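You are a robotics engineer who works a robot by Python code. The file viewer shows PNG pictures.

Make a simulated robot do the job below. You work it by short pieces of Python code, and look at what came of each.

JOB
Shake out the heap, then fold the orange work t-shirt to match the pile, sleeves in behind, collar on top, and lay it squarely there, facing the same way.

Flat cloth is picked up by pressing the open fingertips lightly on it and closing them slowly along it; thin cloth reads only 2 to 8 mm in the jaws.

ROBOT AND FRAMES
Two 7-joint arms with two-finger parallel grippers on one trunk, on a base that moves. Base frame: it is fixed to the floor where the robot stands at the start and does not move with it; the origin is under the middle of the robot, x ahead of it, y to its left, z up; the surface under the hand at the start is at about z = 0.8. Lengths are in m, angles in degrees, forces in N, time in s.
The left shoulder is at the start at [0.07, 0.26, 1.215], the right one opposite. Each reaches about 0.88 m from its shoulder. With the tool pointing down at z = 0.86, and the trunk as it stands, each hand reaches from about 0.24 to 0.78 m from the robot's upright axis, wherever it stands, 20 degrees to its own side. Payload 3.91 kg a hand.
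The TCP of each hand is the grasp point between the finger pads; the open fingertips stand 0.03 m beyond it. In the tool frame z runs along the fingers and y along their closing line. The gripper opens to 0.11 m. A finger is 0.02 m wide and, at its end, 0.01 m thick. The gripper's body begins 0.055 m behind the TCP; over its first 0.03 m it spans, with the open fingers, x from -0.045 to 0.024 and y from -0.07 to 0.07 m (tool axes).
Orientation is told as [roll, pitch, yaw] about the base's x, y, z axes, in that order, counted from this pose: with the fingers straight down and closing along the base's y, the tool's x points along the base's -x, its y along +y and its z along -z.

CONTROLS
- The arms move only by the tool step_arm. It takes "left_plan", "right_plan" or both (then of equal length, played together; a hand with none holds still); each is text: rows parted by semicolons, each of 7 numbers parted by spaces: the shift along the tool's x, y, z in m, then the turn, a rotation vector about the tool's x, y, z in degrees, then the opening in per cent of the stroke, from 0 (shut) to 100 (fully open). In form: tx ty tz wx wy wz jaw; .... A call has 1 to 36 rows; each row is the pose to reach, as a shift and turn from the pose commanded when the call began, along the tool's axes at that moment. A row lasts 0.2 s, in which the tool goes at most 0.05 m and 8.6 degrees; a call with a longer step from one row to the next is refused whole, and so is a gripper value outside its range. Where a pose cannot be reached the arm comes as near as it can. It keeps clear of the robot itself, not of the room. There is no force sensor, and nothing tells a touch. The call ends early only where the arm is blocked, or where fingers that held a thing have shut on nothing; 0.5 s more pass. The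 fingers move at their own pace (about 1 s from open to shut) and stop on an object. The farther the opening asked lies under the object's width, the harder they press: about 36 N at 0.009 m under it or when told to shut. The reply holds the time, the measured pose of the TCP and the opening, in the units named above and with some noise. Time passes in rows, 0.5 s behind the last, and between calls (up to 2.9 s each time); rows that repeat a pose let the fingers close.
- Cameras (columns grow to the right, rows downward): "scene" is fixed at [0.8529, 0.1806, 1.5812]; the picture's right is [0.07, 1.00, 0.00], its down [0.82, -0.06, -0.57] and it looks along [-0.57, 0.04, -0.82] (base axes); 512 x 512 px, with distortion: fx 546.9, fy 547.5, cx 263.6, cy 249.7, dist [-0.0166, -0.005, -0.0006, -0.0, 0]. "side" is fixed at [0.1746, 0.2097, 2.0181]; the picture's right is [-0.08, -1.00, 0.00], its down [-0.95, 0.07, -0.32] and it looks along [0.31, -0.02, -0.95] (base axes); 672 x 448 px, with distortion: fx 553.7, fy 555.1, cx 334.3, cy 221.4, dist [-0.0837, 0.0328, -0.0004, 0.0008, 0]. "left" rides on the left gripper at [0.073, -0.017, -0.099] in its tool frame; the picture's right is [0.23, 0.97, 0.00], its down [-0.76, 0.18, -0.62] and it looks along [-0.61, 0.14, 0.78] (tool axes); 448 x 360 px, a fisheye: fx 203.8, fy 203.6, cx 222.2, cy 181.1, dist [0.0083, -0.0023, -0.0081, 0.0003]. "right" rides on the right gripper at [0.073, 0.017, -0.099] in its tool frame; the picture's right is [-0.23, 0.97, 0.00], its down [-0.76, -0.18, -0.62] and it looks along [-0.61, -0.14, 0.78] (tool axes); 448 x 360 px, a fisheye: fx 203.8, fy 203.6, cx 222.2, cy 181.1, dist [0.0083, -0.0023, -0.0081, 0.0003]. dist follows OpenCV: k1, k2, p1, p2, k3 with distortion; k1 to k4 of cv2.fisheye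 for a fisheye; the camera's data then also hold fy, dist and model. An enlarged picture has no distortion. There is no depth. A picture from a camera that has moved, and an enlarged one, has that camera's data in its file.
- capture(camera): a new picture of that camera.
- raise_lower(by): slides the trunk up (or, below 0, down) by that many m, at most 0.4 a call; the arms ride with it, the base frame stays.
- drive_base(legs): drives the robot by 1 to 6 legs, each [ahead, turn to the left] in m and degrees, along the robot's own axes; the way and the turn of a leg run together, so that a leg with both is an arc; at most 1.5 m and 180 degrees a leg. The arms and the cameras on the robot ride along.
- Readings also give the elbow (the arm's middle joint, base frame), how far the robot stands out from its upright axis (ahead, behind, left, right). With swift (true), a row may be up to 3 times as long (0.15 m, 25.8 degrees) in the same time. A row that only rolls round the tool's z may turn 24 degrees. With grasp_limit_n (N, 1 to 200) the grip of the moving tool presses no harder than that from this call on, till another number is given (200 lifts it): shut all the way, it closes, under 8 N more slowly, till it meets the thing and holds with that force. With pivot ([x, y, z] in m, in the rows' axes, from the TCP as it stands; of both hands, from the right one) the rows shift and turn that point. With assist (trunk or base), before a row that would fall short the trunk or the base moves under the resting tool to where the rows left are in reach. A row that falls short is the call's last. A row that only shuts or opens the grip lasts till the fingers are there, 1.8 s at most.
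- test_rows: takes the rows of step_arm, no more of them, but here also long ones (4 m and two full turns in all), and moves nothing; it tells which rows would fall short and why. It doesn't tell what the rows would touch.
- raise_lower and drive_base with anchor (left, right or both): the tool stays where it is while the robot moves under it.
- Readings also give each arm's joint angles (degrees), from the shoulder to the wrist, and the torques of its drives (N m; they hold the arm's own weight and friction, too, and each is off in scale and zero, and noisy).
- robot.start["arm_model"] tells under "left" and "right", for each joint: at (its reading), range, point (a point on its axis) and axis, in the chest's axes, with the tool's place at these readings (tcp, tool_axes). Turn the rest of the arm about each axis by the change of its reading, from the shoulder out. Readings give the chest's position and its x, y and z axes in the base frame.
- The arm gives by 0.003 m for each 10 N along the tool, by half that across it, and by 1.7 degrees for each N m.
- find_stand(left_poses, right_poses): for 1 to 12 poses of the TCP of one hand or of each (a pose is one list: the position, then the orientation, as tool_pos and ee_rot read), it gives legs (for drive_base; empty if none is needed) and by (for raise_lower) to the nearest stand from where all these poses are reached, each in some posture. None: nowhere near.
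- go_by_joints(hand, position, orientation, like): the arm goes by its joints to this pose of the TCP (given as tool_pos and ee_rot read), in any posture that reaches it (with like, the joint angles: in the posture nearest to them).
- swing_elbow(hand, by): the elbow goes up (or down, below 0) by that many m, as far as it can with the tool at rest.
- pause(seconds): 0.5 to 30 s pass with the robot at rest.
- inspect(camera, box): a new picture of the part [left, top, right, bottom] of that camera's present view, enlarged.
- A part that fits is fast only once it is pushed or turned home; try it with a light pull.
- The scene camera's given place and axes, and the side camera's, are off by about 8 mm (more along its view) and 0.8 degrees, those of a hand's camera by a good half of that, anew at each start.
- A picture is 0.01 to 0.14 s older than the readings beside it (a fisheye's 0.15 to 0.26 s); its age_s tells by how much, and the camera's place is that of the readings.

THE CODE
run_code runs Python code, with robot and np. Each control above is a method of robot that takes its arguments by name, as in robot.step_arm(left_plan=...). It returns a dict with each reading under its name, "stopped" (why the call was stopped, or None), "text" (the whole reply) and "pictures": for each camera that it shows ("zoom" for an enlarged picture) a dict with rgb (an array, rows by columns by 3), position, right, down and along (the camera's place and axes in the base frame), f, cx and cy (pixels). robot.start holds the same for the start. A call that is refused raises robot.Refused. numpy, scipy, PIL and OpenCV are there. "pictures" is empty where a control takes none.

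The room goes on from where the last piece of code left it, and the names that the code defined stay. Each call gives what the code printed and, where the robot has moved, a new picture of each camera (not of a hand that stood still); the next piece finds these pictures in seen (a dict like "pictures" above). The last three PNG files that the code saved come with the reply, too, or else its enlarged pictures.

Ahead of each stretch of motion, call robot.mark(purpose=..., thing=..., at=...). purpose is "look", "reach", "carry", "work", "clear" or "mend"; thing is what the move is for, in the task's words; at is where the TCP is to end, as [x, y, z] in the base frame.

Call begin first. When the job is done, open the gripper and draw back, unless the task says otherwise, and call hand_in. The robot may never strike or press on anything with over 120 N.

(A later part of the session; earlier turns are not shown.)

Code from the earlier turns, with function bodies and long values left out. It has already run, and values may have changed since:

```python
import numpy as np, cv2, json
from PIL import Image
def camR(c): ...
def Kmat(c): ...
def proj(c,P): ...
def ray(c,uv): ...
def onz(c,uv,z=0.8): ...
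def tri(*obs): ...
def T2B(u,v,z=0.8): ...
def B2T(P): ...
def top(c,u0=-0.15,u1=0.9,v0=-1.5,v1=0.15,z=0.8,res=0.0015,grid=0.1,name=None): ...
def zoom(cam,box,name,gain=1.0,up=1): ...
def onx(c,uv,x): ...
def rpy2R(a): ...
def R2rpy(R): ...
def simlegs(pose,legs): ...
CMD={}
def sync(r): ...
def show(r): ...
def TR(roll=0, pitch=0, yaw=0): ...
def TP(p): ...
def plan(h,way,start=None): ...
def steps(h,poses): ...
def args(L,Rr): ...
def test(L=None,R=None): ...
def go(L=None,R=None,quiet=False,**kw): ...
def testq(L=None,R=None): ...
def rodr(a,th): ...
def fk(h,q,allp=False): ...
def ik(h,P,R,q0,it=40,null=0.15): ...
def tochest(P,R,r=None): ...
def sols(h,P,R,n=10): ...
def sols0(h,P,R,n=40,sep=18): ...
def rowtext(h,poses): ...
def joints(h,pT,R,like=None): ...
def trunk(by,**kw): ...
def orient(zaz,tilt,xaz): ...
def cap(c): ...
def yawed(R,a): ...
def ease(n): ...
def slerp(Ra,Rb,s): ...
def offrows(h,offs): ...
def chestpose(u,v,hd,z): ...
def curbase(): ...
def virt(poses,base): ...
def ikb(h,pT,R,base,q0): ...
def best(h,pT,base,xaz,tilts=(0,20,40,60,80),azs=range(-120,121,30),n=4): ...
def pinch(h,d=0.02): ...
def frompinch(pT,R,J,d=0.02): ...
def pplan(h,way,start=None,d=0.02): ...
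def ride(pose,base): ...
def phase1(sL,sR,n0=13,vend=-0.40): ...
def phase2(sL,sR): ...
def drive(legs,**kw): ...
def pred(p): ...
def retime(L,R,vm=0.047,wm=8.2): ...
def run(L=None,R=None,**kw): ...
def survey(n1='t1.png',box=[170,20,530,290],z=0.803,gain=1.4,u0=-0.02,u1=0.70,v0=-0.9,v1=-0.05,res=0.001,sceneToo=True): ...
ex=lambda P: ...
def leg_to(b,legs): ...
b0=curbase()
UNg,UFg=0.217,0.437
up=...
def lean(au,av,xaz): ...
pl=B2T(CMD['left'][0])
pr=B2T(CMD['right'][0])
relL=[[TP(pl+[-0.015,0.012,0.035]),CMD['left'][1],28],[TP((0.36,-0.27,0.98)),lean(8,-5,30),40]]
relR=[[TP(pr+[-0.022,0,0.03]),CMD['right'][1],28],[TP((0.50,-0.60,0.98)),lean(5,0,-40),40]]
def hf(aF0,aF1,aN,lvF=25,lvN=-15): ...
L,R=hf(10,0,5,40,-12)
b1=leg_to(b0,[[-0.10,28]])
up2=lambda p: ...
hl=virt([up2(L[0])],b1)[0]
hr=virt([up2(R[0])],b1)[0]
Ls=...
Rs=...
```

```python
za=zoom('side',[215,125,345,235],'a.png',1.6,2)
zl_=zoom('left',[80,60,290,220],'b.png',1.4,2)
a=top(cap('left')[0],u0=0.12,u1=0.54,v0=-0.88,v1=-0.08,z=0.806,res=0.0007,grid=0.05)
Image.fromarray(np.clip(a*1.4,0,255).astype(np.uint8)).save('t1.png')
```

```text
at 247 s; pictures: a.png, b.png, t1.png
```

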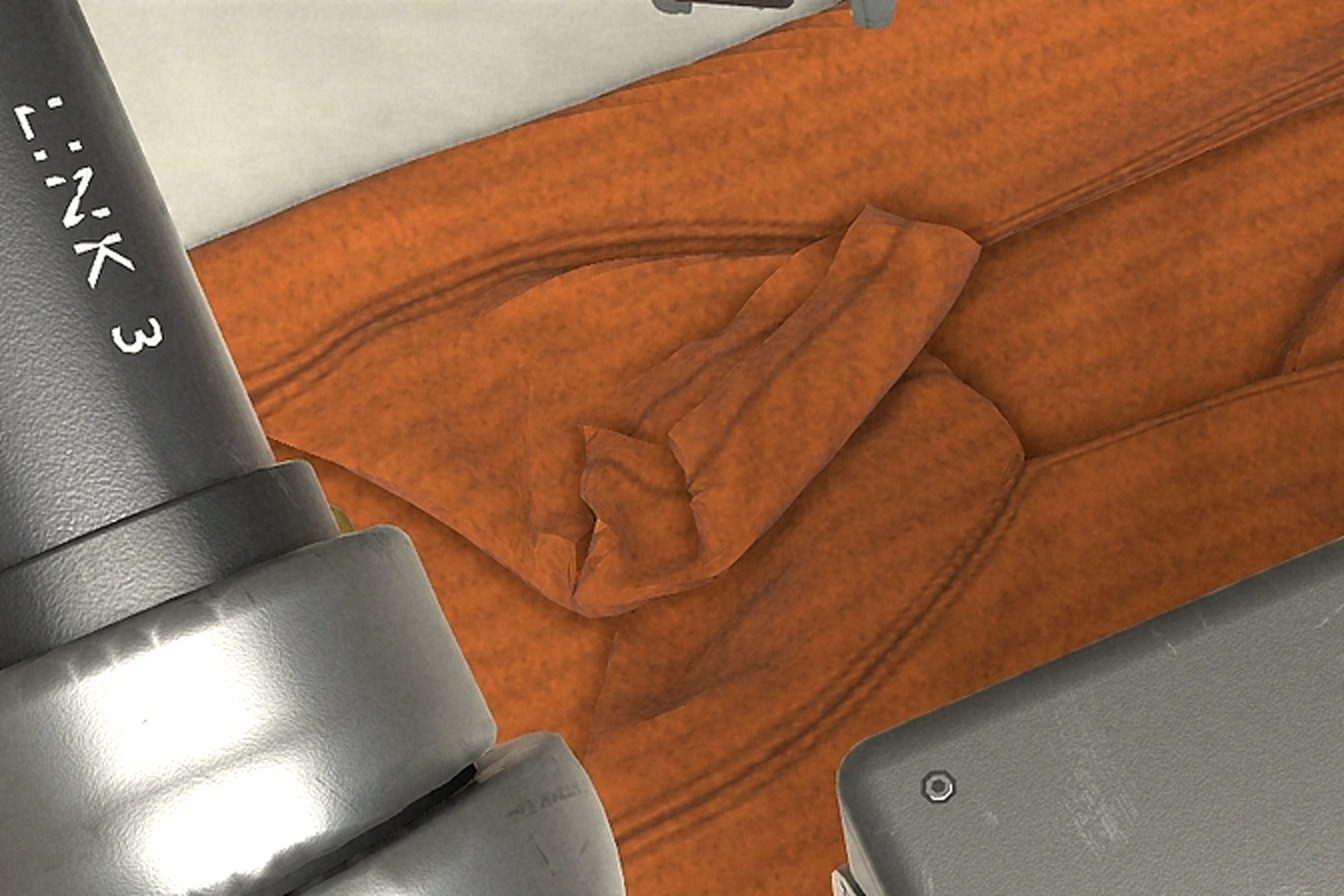

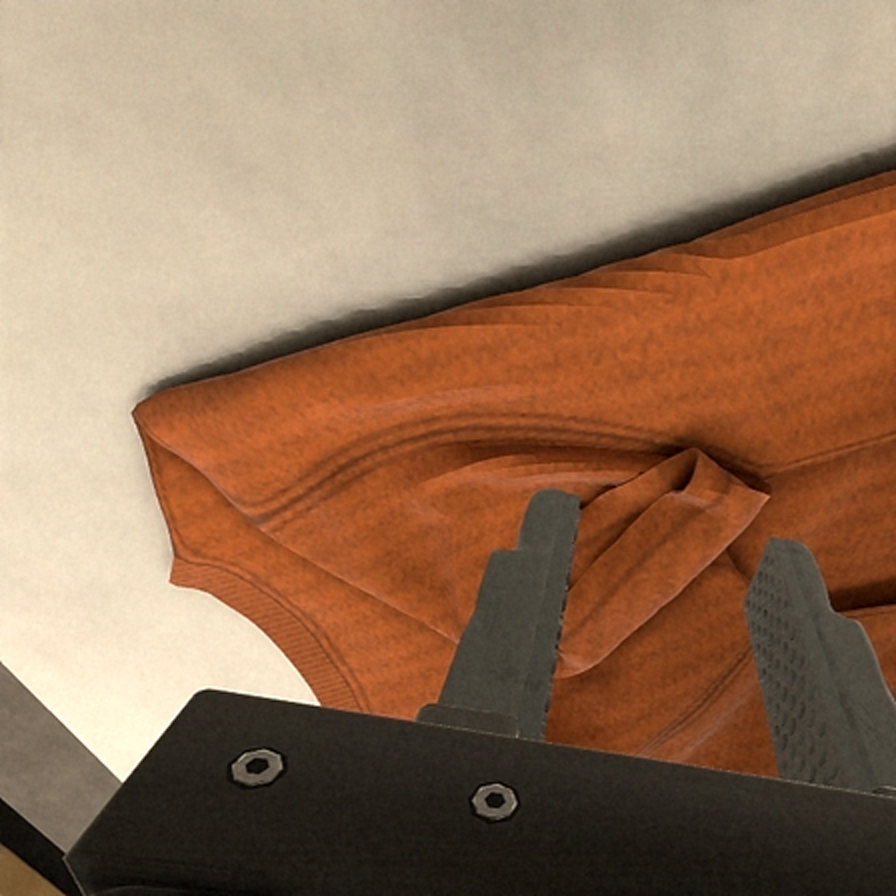

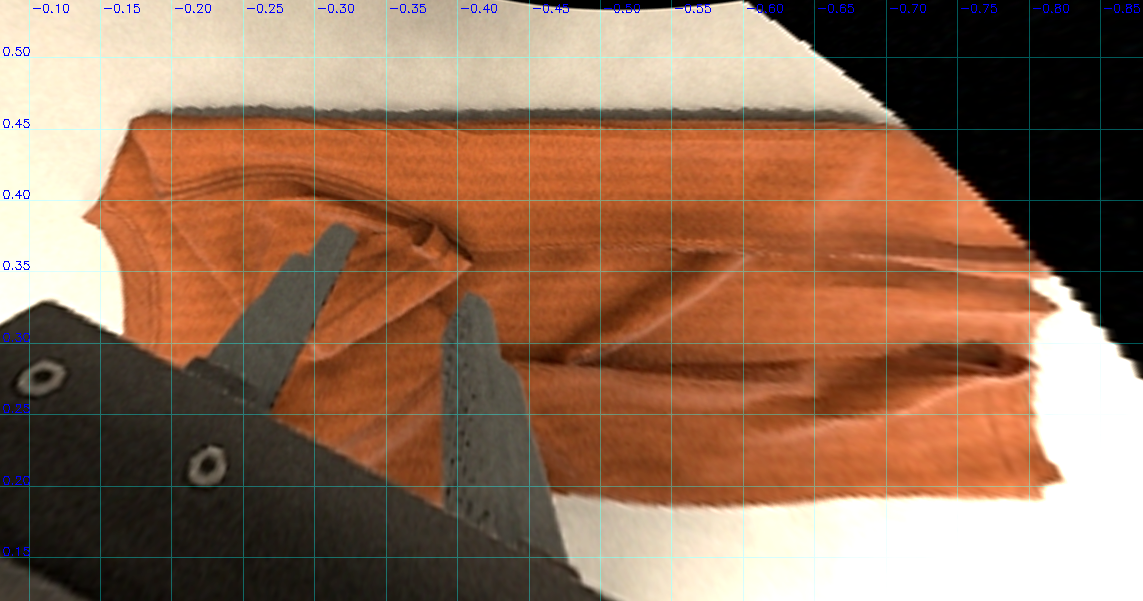

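```python
r=drive([[-0.10,28]])
zl_=zoom('left',[120,0,330,200],'a.png',1.3,2); zr_=zoom('right',[120,0,330,200],'b.png',1.5,2)
a=top(zl_,u0=0.14,u1=0.50,v0=-0.32,v1=-0.08,z=0.805,res=0.0005,grid=0.05)
b=top(zr_,u0=0.14,u1=0.50,v0=-0.32,v1=-0.08,z=0.805,res=0.0005,grid=0.05)
Image.fromarray(np.clip(np.hstack([a,b])*1.3,0,255).astype(np.uint8)).save('t2.png')
zs=survey()
```

```text
t 249.1 stopped None
left T [ 0.2185 -0.1798  0.9685] rpy(T) [   0.     5.  -180.3] w 0.0423 q [114.8, 5.5, -126.7, 113.4, -48.6, 5.5, -15.2] tq [19.65, 2.1, 7.69, -1.83, 0.2, 0.14, -0.08] elb [ 0.09 -0.03  1.38]
right T [ 0.4358 -0.1796  0.9674] rpy(T) [   0.2    9.9 -180.2] w 0.0428 q [100.7, -11.9, -125.3, 49.5, -67.5, 21.9, 3.2] tq [27.92, 3.47, 5.1, -1.62, -0.03, 0.07, 0.17] elb [ 0.3  -0.4   1.28]
base T [-0.1534 -0.4639] 28.6 chest z 1.2334
at 249 s; pictures: scene, right, left, side, b.png, t2.png, t1.png
```

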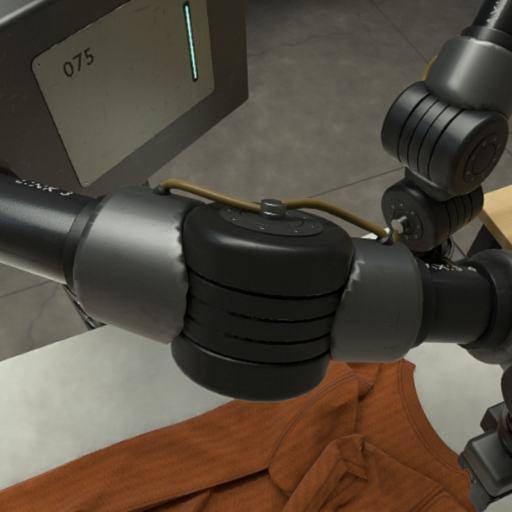

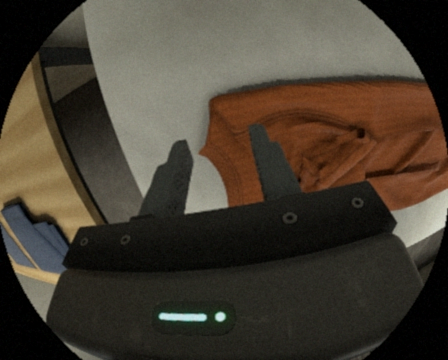

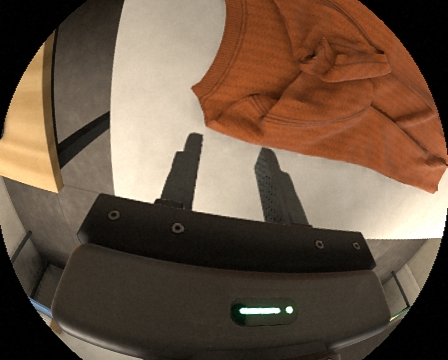

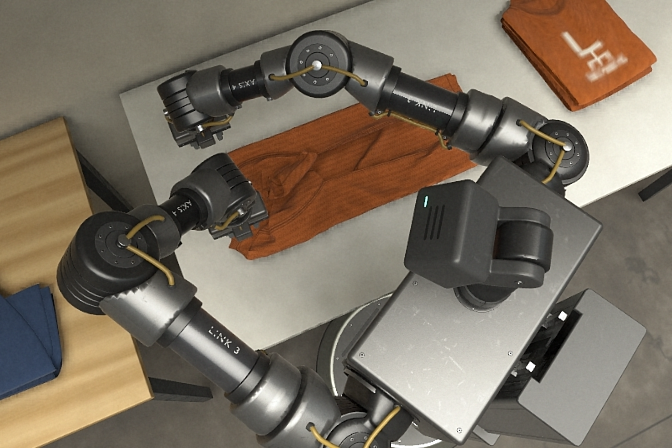

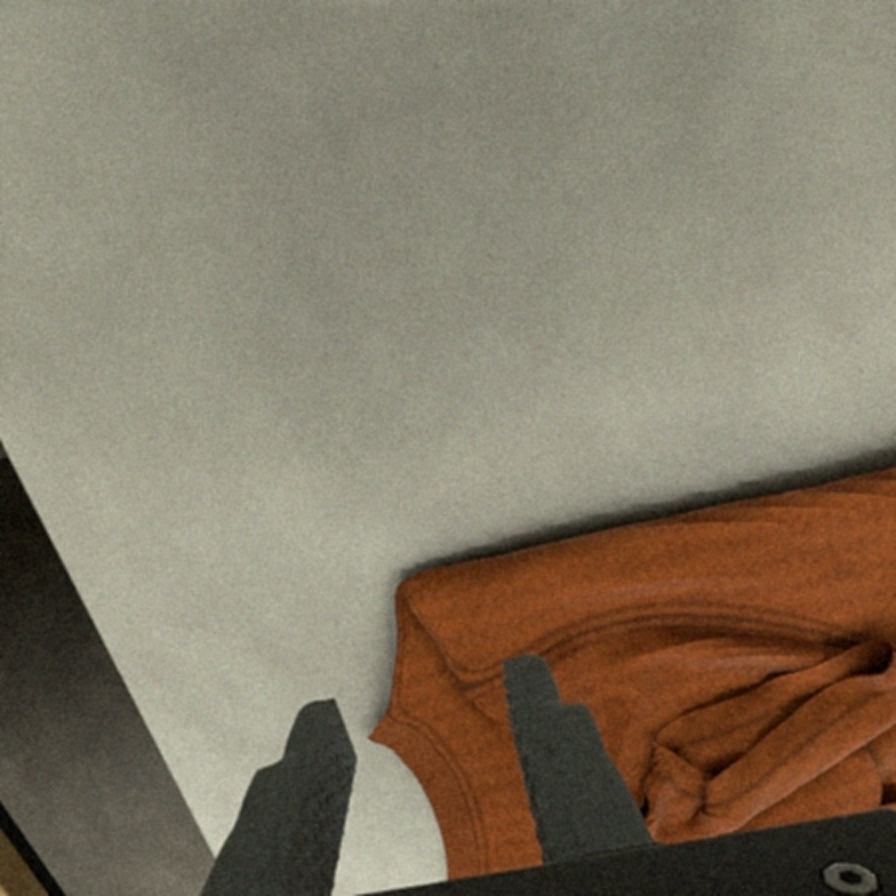

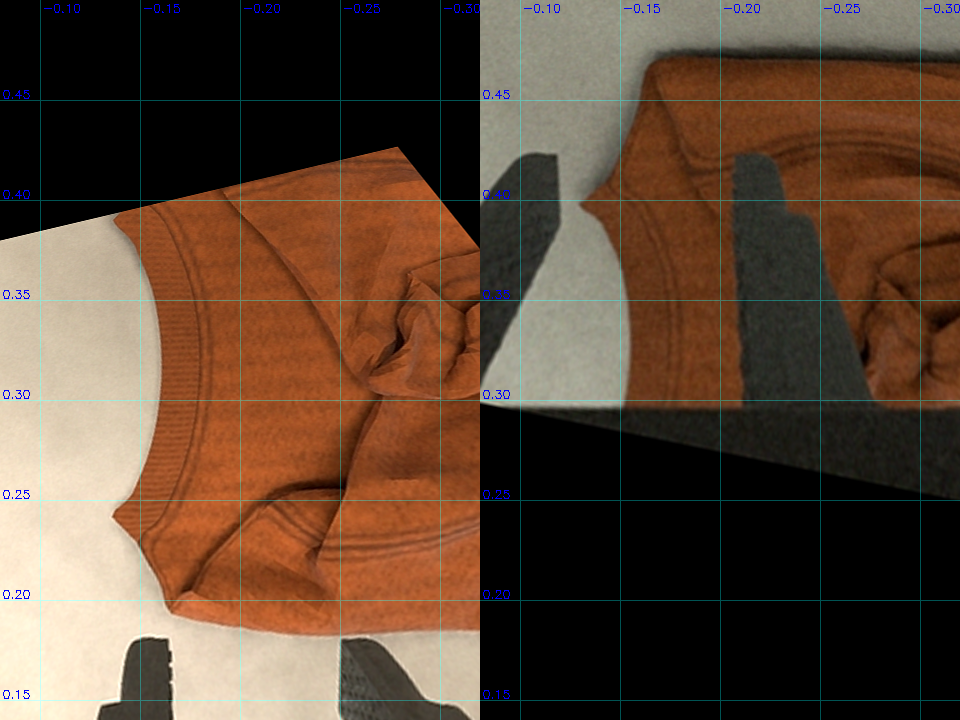

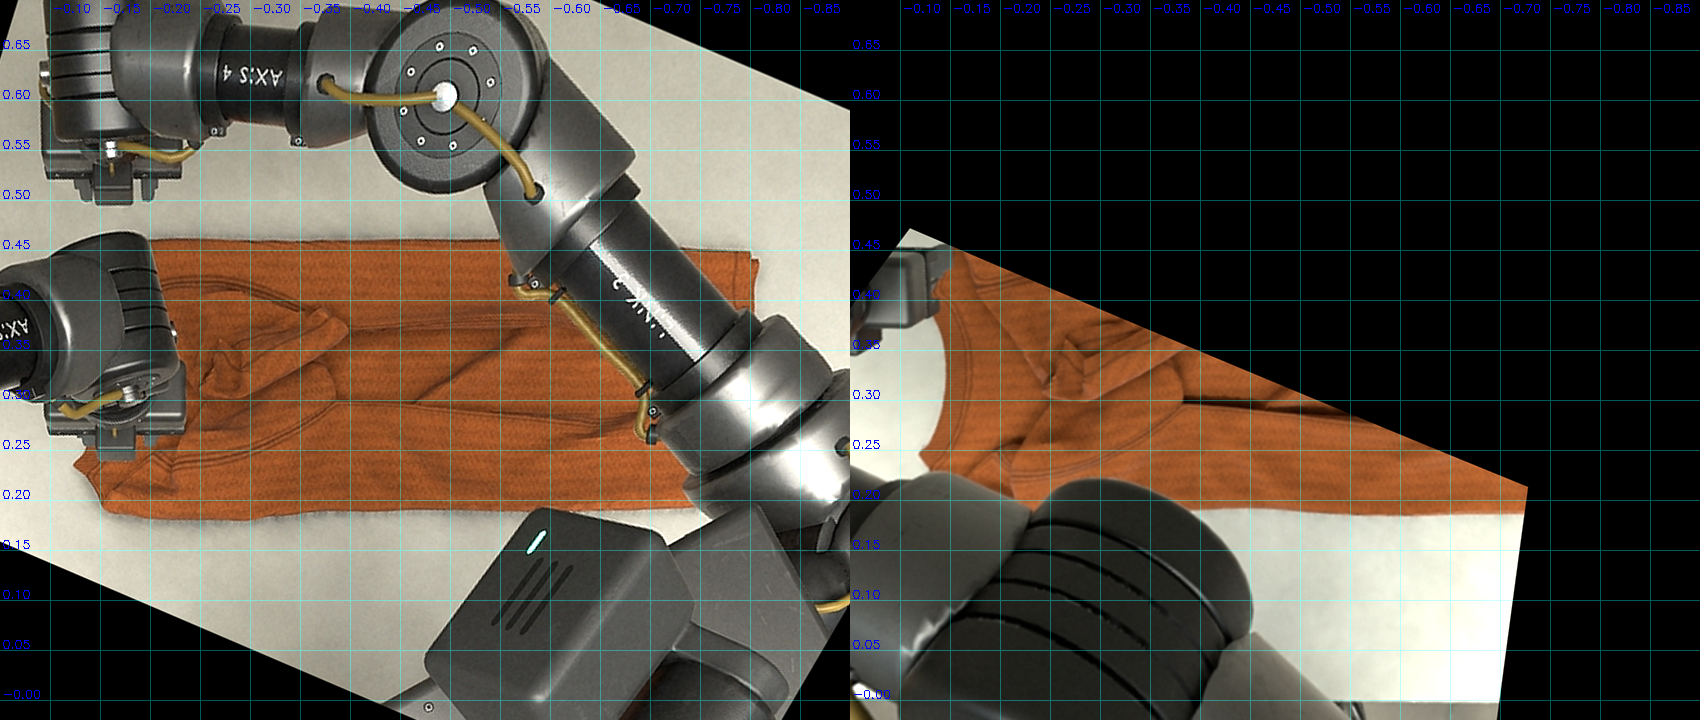

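```python
print(curbase())
for h in CMD: print(h, B2T(CMD[h][0]), CMD[h][2])
```

```text
[-0.1543 -0.4657 28.5977  1.2334]
left [ 0.2185 -0.1798  0.9685] 40.0
right [ 0.4358 -0.1796  0.9674] 40.0
at 249 s; pictures: none, as the robot has not moved
```

```python
survey()
cl=cap('left')[0]; cr=cap('right')[0]
a=top(cl,u0=0.12,u1=0.55,v0=-0.35,v1=-0.05,z=0.805,res=0.0006,grid=0.05)
b=top(cr,u0=0.12,u1=0.55,v0=-0.35,v1=-0.05,z=0.805,res=0.0006,grid=0.05)
Image.fromarray(np.hstack([a,b])).save('t2.png')
Image.fromarray(np.hstack([cl['rgb'],cr['rgb']])).save('t3.png')
```

```text
at 249 s; pictures: t1.png, t2.png, t3.png
```

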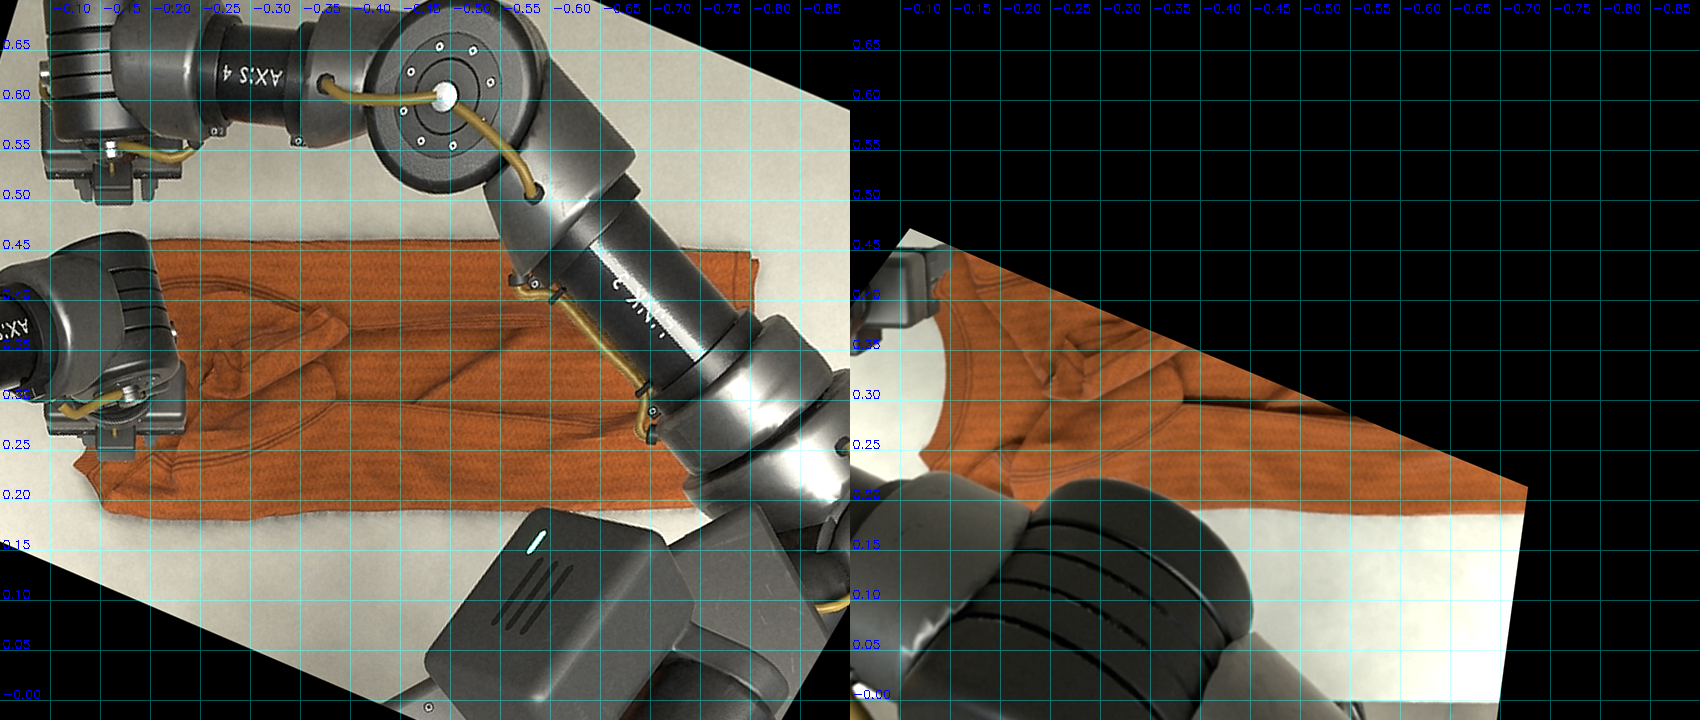

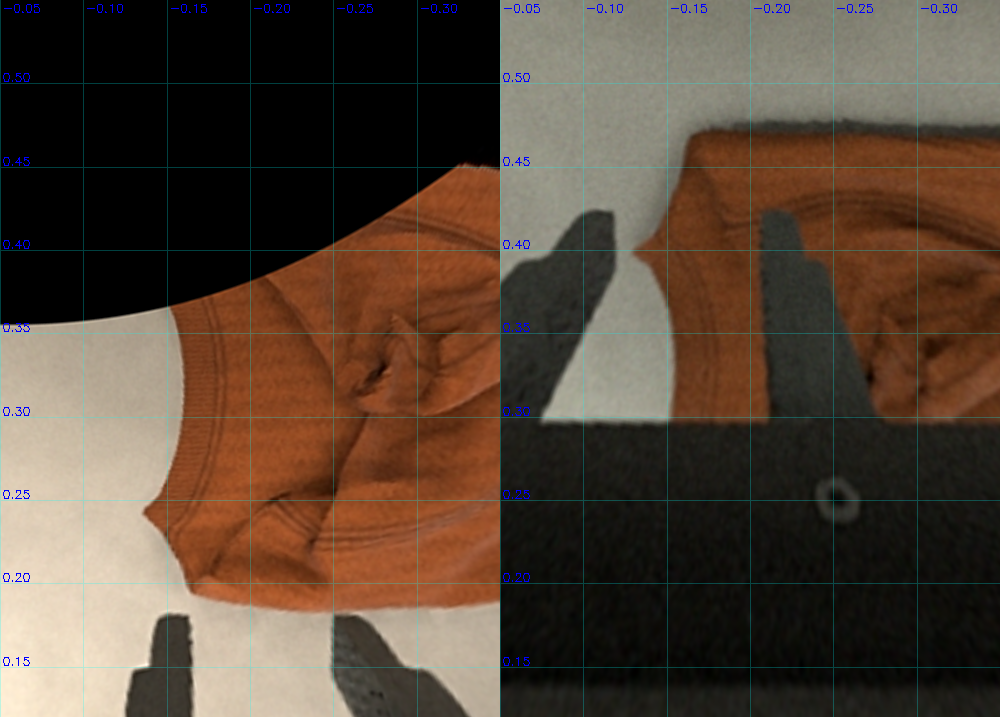

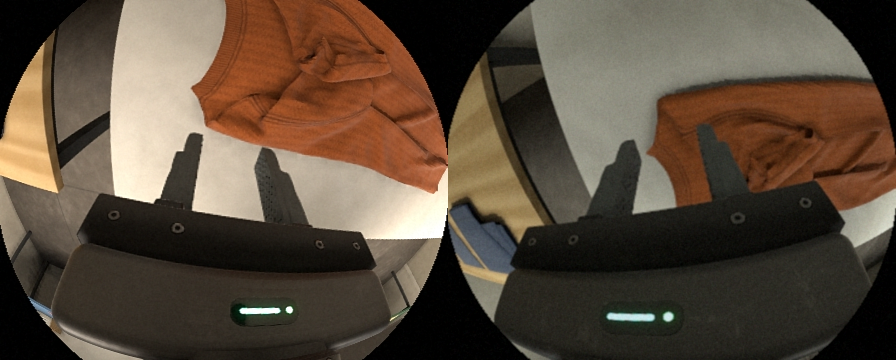

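```python
UNg,UFg=0.214,0.440
robot.mark(purpose='reach',thing='shoulders of the orange work t-shirt',at=[float(x) for x in TP((UNg,-0.178,0.831))])
L=pplan('left',[(3,(UNg,-0.171,0.85),None,42),(6,(UNg,-0.171,0.806),None,42),(8,(UNg,-0.171,0.8012),None,42),(9,(UNg,-0.171,0.8012),None,42),(16,(UNg,-0.179,0.8012),None,0),(18,(UNg,-0.179,0.8012),None,0)],d=0.03)
R=pplan('right',[(3,(UFg,-0.172,0.85),None,42),(6,(UFg,-0.172,0.807),None,42),(8,(UFg,-0.172,0.802),None,42),(9,(UFg,-0.172,0.802),None,42),(16,(UFg,-0.180,0.802),None,0),(18,(UFg,-0.180,0.802),None,0)],d=0.03)
r=run(L,R)
print(r['text'][:1500])
```

```text
left meas-cmd (T) [-0.0011  0.0003  0.0033]
right meas-cmd (T) [-0.0015  0.001   0.0036]
t 258.2 stopped None
left T [ 0.2103 -0.1787  0.8344] rpy(T) [  -0.2    5.5 -180.5] w 0.0083 q [93.2, 6.3, -126.1, 104.4, -52.4, -10.3, -24.0] tq [16.45, -0.69, 6.92, 0.92, 0.55, 0.46, -0.03] elb [ 0.11 -0.01  1.24]
right T [ 0.4333 -0.1789  0.8352] rpy(T) [   0.2   10.2 -180.1] w 0.008 q [83.6, -16.9, -130.9, 32.4, -60.9, 17.9, -2.2] tq [24.17, 2.29, 2.4, -0.43, -0.42, 0.17, 0.19] elb [ 0.27 -0.38  1.17]
base T [-0.1534 -0.4639] 28.6 chest z 1.2343
t: 258.2
left_tool_pos: [0.5285, 0.3632, 0.8344]
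left_ee_rot: [-0.2, 5.5, -161.8]
left_width: 0.0083
left_joint angles: [93.2, 6.3, -126.1, 104.4, -52.4, -10.3, -24.0]
left_joint torques: [16.45, -0.69, 6.92, 0.92, 0.55, 0.46, -0.03]
left_elbow: [0.375, 0.492, 1.238]
right_tool_pos: [0.7398, 0.4345, 0.8352]
right_ee_rot: [0.2, 10.2, -161.4]
right_width: 0.008
right_joint angles: [83.6, -16.9, -130.9, 32.4, -60.9, 17.9, -2.2]
right_joint torques: [24.17, 2.29, 2.4, -0.43, -0.42, 0.17, 0.19]
right_elbow: [0.653, 0.197, 1.174]
left joints allow a turn about the tool's z of: [150.0, -200.0]
right joints allow a turn about the tool's z of: [190.0, -180.0]
trunk travel left (down, up): [-0.743, 0.197]
robot x, y, heading: [0.2754, -0.0236, 47.3]
stands out: [0.72, 0.28, 0.35, 0.33]
chest position: [0.2734, -0.0265, 1.2343]
chest axes: [[0.6781, 0.735, 0.0009], [-0.735, 0.6781, -0.0003], [-0.0009, -0.0005, 1.0]]
at 258 s; pictures: scene, right, left, side
```

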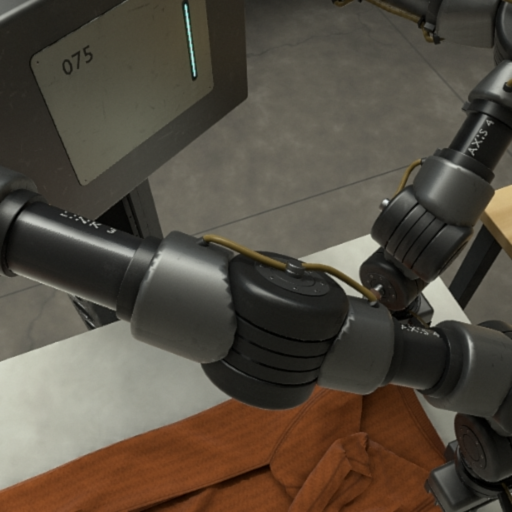

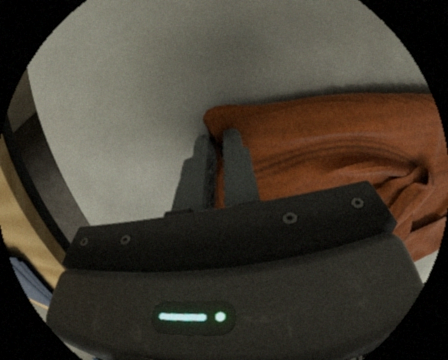

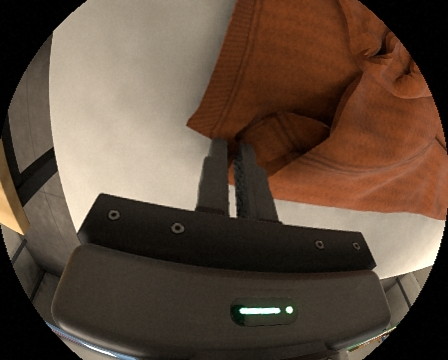

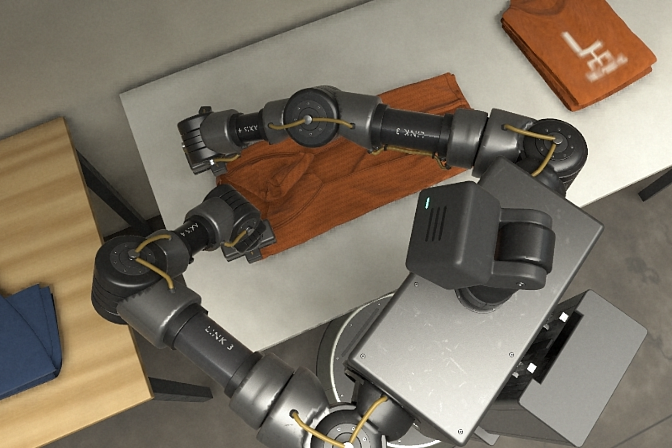

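```python
Lk,Rk=hf(10,0,5,40,-10)
def tipT(p): return B2T(p[0]+0.03*p[1][:,2])
for a,b in zip(Lk,Rk): print(tipT(a),tipT(b))
rows=[5,10,15]
L=pplan('left',[(1,(UNg,-0.183,0.815),None,0)]+[(t,tipT(k),k[1],0) for t,k in zip(rows,Lk[1:4])],d=0.03)
R=pplan('right',[(1,(UFg,-0.184,0.816),None,0)]+[(t,tipT(k),k[1],0) for t,k in zip(rows,Rk[1:4])],d=0.03)
print(steps('left',L),steps('right',R))
print(testq(*retime(L,R)))
robot.mark(purpose='work',thing='fold the orange work t-shirt in half',at=[float(x) for x in Rk[3][0]])
r=run(L,R)
```

```text
[ 0.214 -0.18   0.8  ] [ 0.44 -0.18  0.8 ]
[ 0.214 -0.27   0.93 ] [ 0.44 -0.27  0.93]
[ 0.214 -0.38   1.03 ] [ 0.44 -0.38  1.03]
[ 0.214 -0.48   1.09 ] [ 0.44 -0.48  1.09]
[ 0.214 -0.62   0.99 ] [ 0.44 -0.62  0.99]
[ 0.214 -0.777  0.815] [ 0.44  -0.777  0.815]
(np.float64(0.041693578435435294), np.float64(2.233799513804085)) (np.float64(0.042644876978701), np.float64(3.7999240679185013))
every row is in reach
left meas-cmd (T) [ 0.     -0.0018 -0.0001]
right meas-cmd (T) [-0.0008 -0.0011  0.0009]
t 262.4 stopped None
left T [ 0.214  -0.4715  1.1181] rpy(T) [  20.1    0.  -179.9] w 0.0039 q [116.6, -13.7, -91.0, 99.4, -55.8, 23.7, 6.1] tq [15.86, 6.52, 9.76, -2.65, 1.04, 0.04, -0.06] elb [ 0.12 -0.16  1.39]
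right T [ 0.4343 -0.4982  1.115 ] rpy(T) [ -35.1    9.5 -183.1] w 0.003 q [112.9, 66.9, -98.0, 124.2, -60.4, 5.5, 1.1] tq [17.03, -0.88, 10.66, 0.0, 1.6, 0.05, 0.24] elb [ 0.34 -0.88  1.3 ]
base T [-0.1534 -0.4639] 28.6 chest z 1.233
at 262 s; pictures: scene, right, left, side
```

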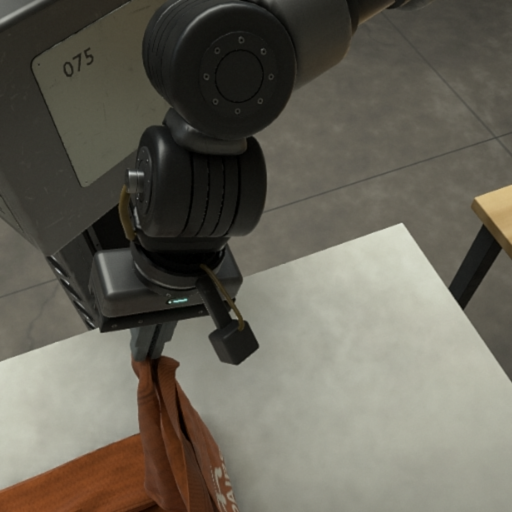

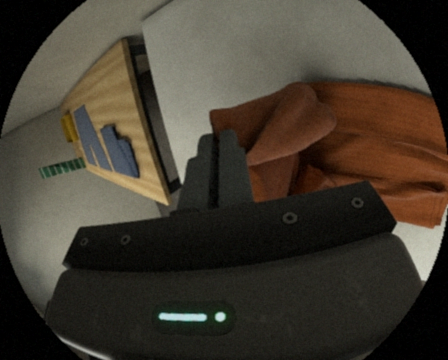

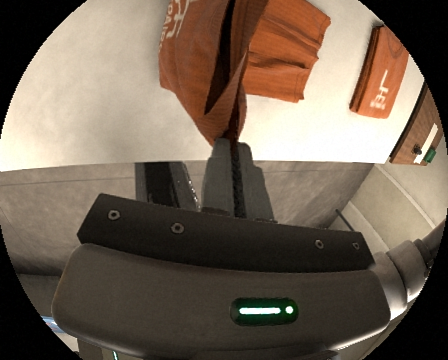

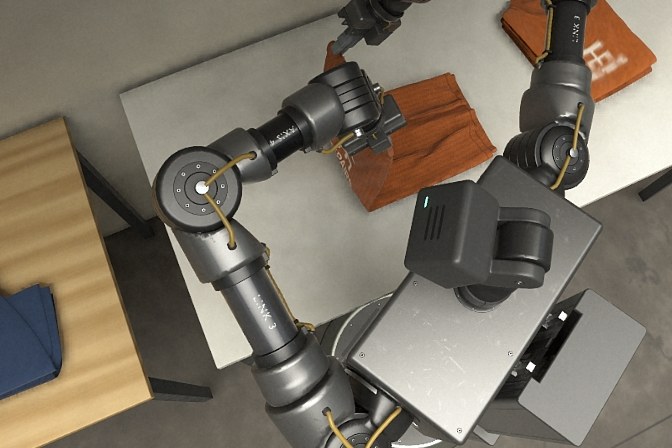

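```python
z1=zoom('side',[280,20,520,230],'t1.png',gain=1.3)
z2=zoom('right',[150,40,400,240],'t2.png',gain=1.8)
z3=zoom('left',[130,0,370,180],'t3.png',gain=1.2)
```

```text
at 265 s; pictures: t1.png, t2.png, t3.png
```

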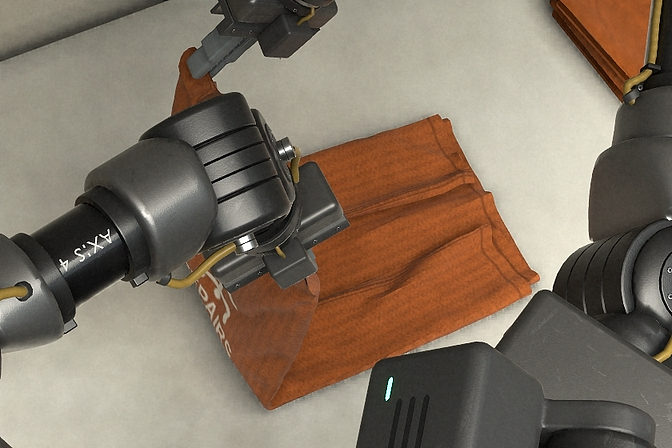

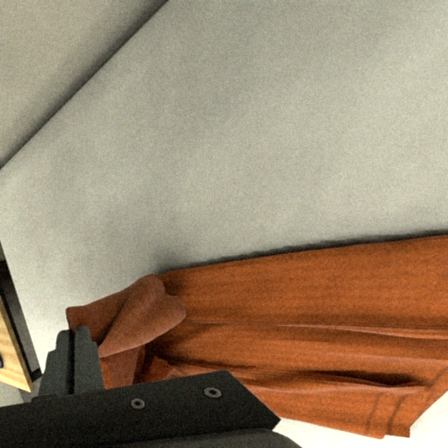

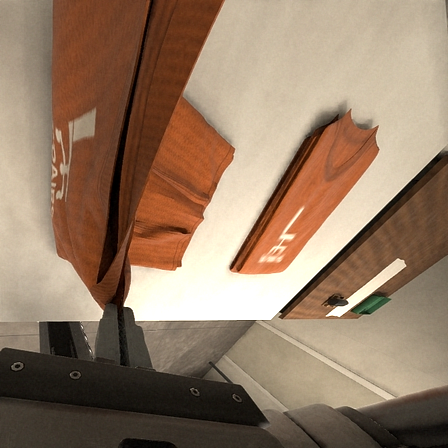

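```python
def draw(c,polys,gain=1.0,scale=2):
    im=np.clip(c['rgb']*gain,0,255).astype(np.uint8); im=cv2.resize(im,None,fx=scale,fy=scale,interpolation=cv2.INTER_CUBIC)
    for pl,col in polys:
        pts=[]
        for a,b in zip(pl,pl[1:]):
            for s in np.linspace(0,1,8): pts.append(TP(np.array(a)*(1-s)+np.array(b)*s))
        uv=proj(c,np.array(pts))*scale+(scale-1)/2
        cv2.polylines(im,[uv.astype(np.int32)],False,col,1)
    return im
polys=[([(0.467,-0.48,1.09),(0.467,-0.47,0.805),(0.455,-0.81,0.803),(0.188,-0.81,0.803),(0.188,-0.47,0.805),(0.188,-0.48,1.09),(0.467,-0.48,1.09)],(0,255,255))]
z2=zoom('right',[170,40,370,240],'tmp.png')
Image.fromarray(draw(z2,polys,1.9)).save('t1.png')
Image.fromarray(draw(cap('scene')[0],polys,1.3)).save('t2.png')
Image.fromarray(draw(cap('left')[0],polys,1.1)).save('t3.png')
import os; os.remove('tmp.png')
```

```text
at 265 s; pictures: t1.png, t2.png, t3.png
```

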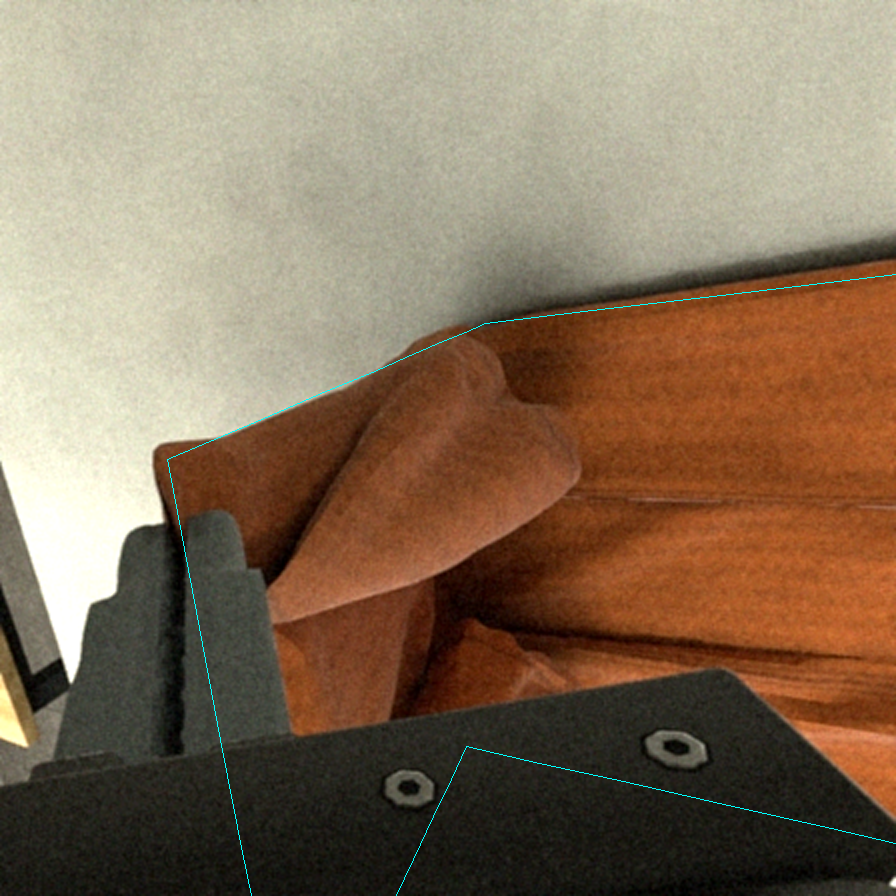

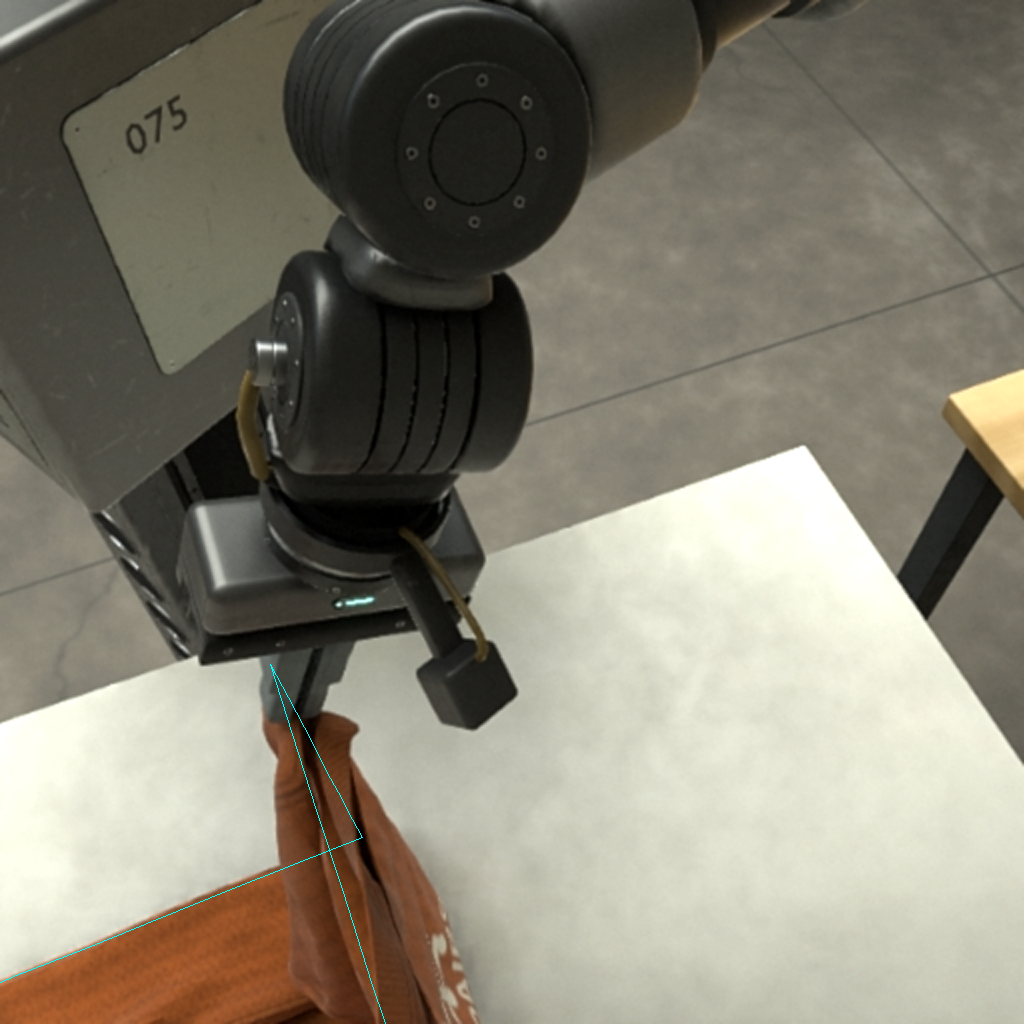

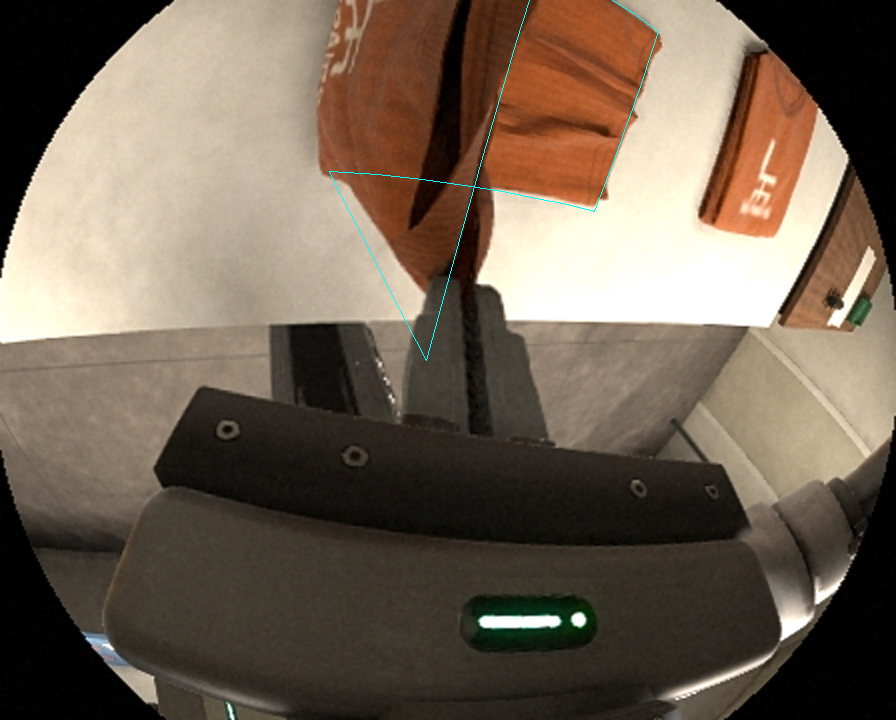

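```python
for uv in [(470,340),(575,460),(280,610),(480,625),(560,680)]:
    print(uv,[np.round(B2T(onz(z2,np.array(uv)/2,z)),3).tolist() for z in (0.82,0.88,0.94,1.0,1.05)])
print(B2T(z2['position']))
```

```text
(470, 340) [[[0.461, -0.467, 0.82]], [[0.466, -0.484, 0.88]], [[0.47, -0.5, 0.94]], [[0.475, -0.517, 1.0]], [[0.479, -0.531, 1.05]]]
(575, 460) [[[0.398, -0.521, 0.82]], [[0.413, -0.529, 0.88]], [[0.428, -0.537, 0.94]], [[0.442, -0.546, 1.0]], [[0.454, -0.552, 1.05]]]
(280, 610) [[[0.29, -0.332, 0.82]], [[0.322, -0.37, 0.88]], [[0.354, -0.408, 0.94]], [[0.386, -0.447, 1.0]], [[0.412, -0.479, 1.05]]]
(480, 625) [[[0.297, -0.479, 0.82]], [[0.328, -0.494, 0.88]], [[0.359, -0.509, 0.94]], [[0.389, -0.524, 1.0]], [[0.415, -0.536, 1.05]]]
(560, 680) [[[0.266, -0.527, 0.82]], [[0.302, -0.534, 0.88]], [[0.337, -0.541, 0.94]], [[0.373, -0.549, 1.0]], [[0.403, -0.555, 1.05]]]
[ 0.4903 -0.5725  1.1969]
at 265 s; pictures: none, as the robot has not moved
```

```python
robot.mark(purpose='work',thing='fold the orange work t-shirt in half',at=[float(x) for x in Rk[5][0]])
r=drive([[0,-46.5]],anchor='both')
print(r['stopped'])
```

```text
t 272.1 stopped None
left T [ 0.214  -0.4694  1.1183] rpy(T) [  20.1   -0.1 -179.9] w 0.0039 q [132.7, 28.3, -110.8, 143.7, -45.3, 8.6, 46.3] tq [13.62, -1.8, 7.72, -3.4, 0.69, -0.15, -0.06] elb [ 0.29 -0.17  1.46]
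right T [ 0.4346 -0.4957  1.1149] rpy(T) [ -35.2    9.3 -182.6] w 0.003 q [105.7, -3.1, -99.4, 68.4, -48.1, 27.2, -21.8] tq [27.56, 4.31, 9.58, 0.37, 1.54, 0.18, 0.15] elb [ 0.19 -0.8   1.33]
base T [-0.155  -0.4634] -17.5 chest z 1.2333
None
at 272 s; pictures: scene, side
```

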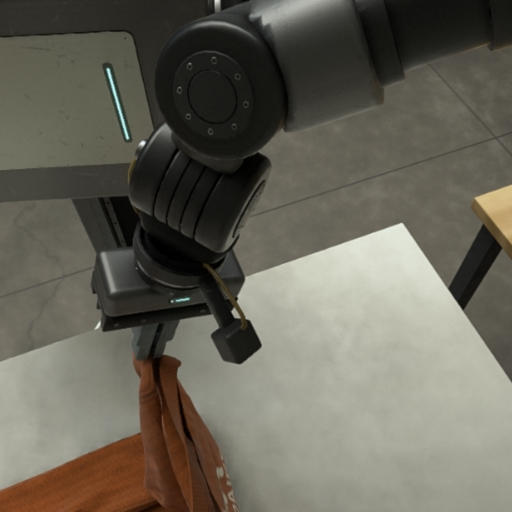

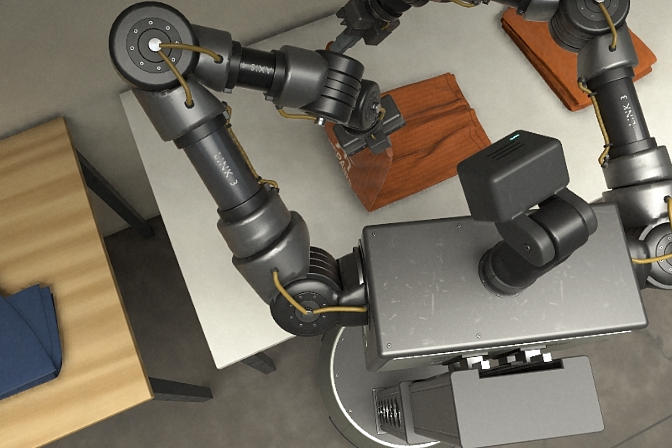

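```python
L=pplan('left',[(4,(0.228,-0.575,1.062),lean(3,-20,0),0),(8,(0.240,-0.66,1.01),lean(5,-20,0),0)],d=0.03)
R=pplan('right',[(4,(0.418,-0.575,1.062),lean(5,36,0),0),(8,(0.402,-0.66,1.01),lean(0,37,0),0)],d=0.03)
print(testq(*retime(L,R)))
L2=pplan('left',[(4,(0.240,-0.71,0.94),lean(5,-20,0),0),(8,(0.225,-0.75,0.87),lean(5,-20,0),0),(12,(0.214,-0.777,0.815),lean(5,-15,0),0)],start=L[-1],d=0.03)
R2=pplan('right',[(4,(0.402,-0.71,0.94),lean(0,38,0),0),(8,(0.425,-0.75,0.87),lean(0,40,0),0),(12,(0.44,-0.777,0.815),lean(0,40,0),0)],start=R[-1],d=0.03)
print(testq(*retime(L+L2,R+R2)))
```

```text
every row is in reach
every row is in reach
at 273 s; pictures: scene, side
```

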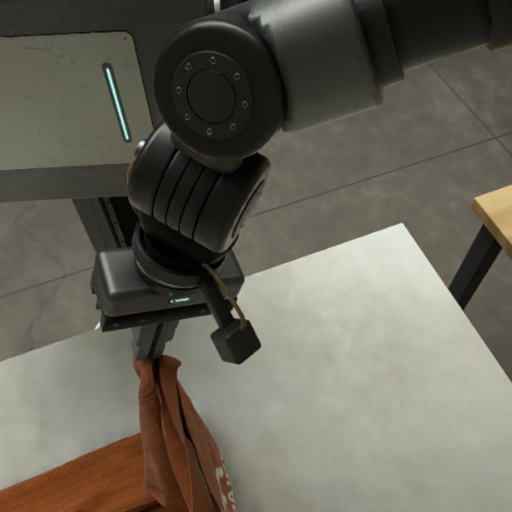

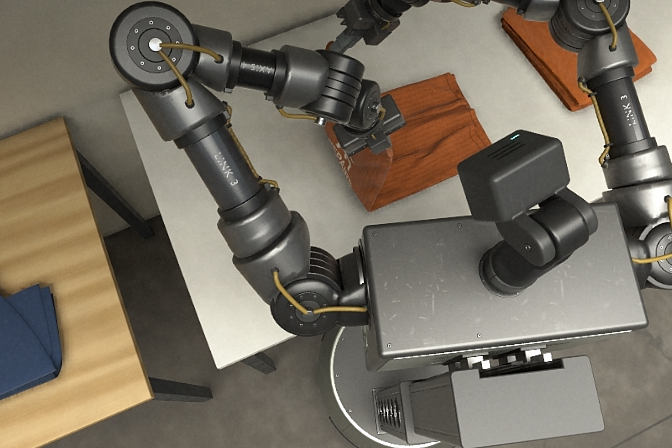

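```python
r=run(L,R)
z2=zoom('right',[100,30,360,290],'t1.png',gain=1.8,up=2) if False else None
```

```text
left meas-cmd (T) [ 0.0017 -0.0002  0.0003]
right meas-cmd (T) [ 0.0011 -0.0003 -0.0001]
t 275.3 stopped None
left T [ 0.2391 -0.65    1.0384] rpy(T) [  20.     4.8 -178.9] w 0.0039 q [118.6, -0.9, -113.6, 115.6, -45.5, -1.3, 44.6] tq [17.27, 4.07, 8.47, -2.37, 0.72, -0.29, -0.09] elb [ 0.3  -0.37  1.4 ]
right T [ 0.4031 -0.6783  1.0339] rpy(T) [ -36.8    0.1 -180.1] w 0.003 q [99.6, 15.7, -106.8, 72.5, -49.9, 39.2, -37.4] tq [28.06, 2.43, 9.77, 0.5, 1.24, 0.4, 0.29] elb [ 0.16 -0.92  1.29]
base T [-0.155  -0.4634] -17.5 chest z 1.234
at 275 s; pictures: scene, right, left, side
```

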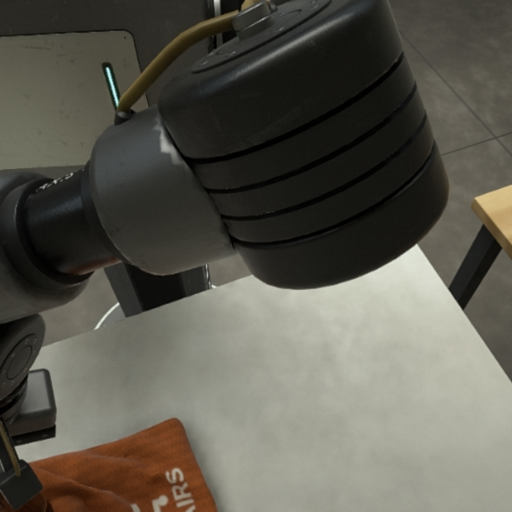

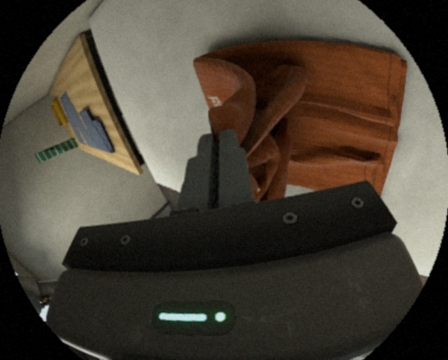

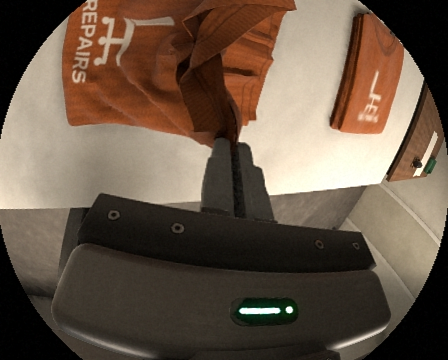

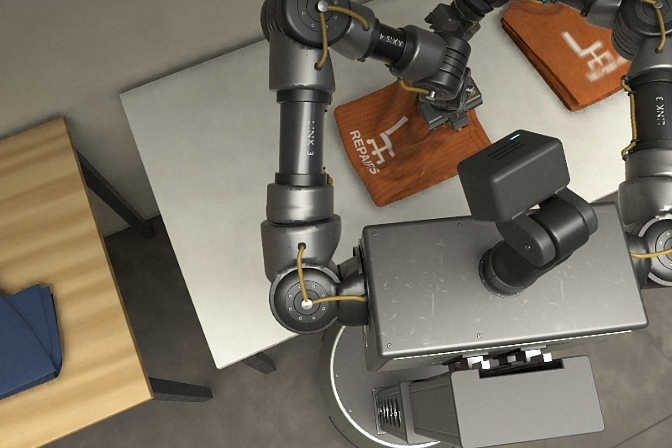

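```python
polys=[([(0.467,-0.48,0.805),(0.455,-0.81,0.803),(0.188,-0.81,0.803),(0.188,-0.48,0.805),(0.467,-0.48,0.805)],(0,255,255))]
z2=zoom('right',[170,10,420,230],'tmp.png')
Image.fromarray(draw(z2,polys,1.9)).save('t1.png')
cr=cap('right')[0]; cl=cap('left')[0]
a=top(cl,u0=0.12,u1=0.55,v0=-0.9,v1=-0.42,z=0.805,res=0.0006,grid=0.05)
b=top(cr,u0=0.12,u1=0.55,v0=-0.9,v1=-0.42,z=0.805,res=0.0006,grid=0.05)
Image.fromarray(np.hstack([a,np.clip(b*1.7,0,255).astype(np.uint8)])).save('t2.png')
os.remove('tmp.png')
survey('t3.png',box=[300,20,560,240],u0=0.1,u1=0.6,v0=-0.9,v1=-0.4,res=0.0007)
```

```text
at 276 s; pictures: t1.png, t2.png, t3.png
```

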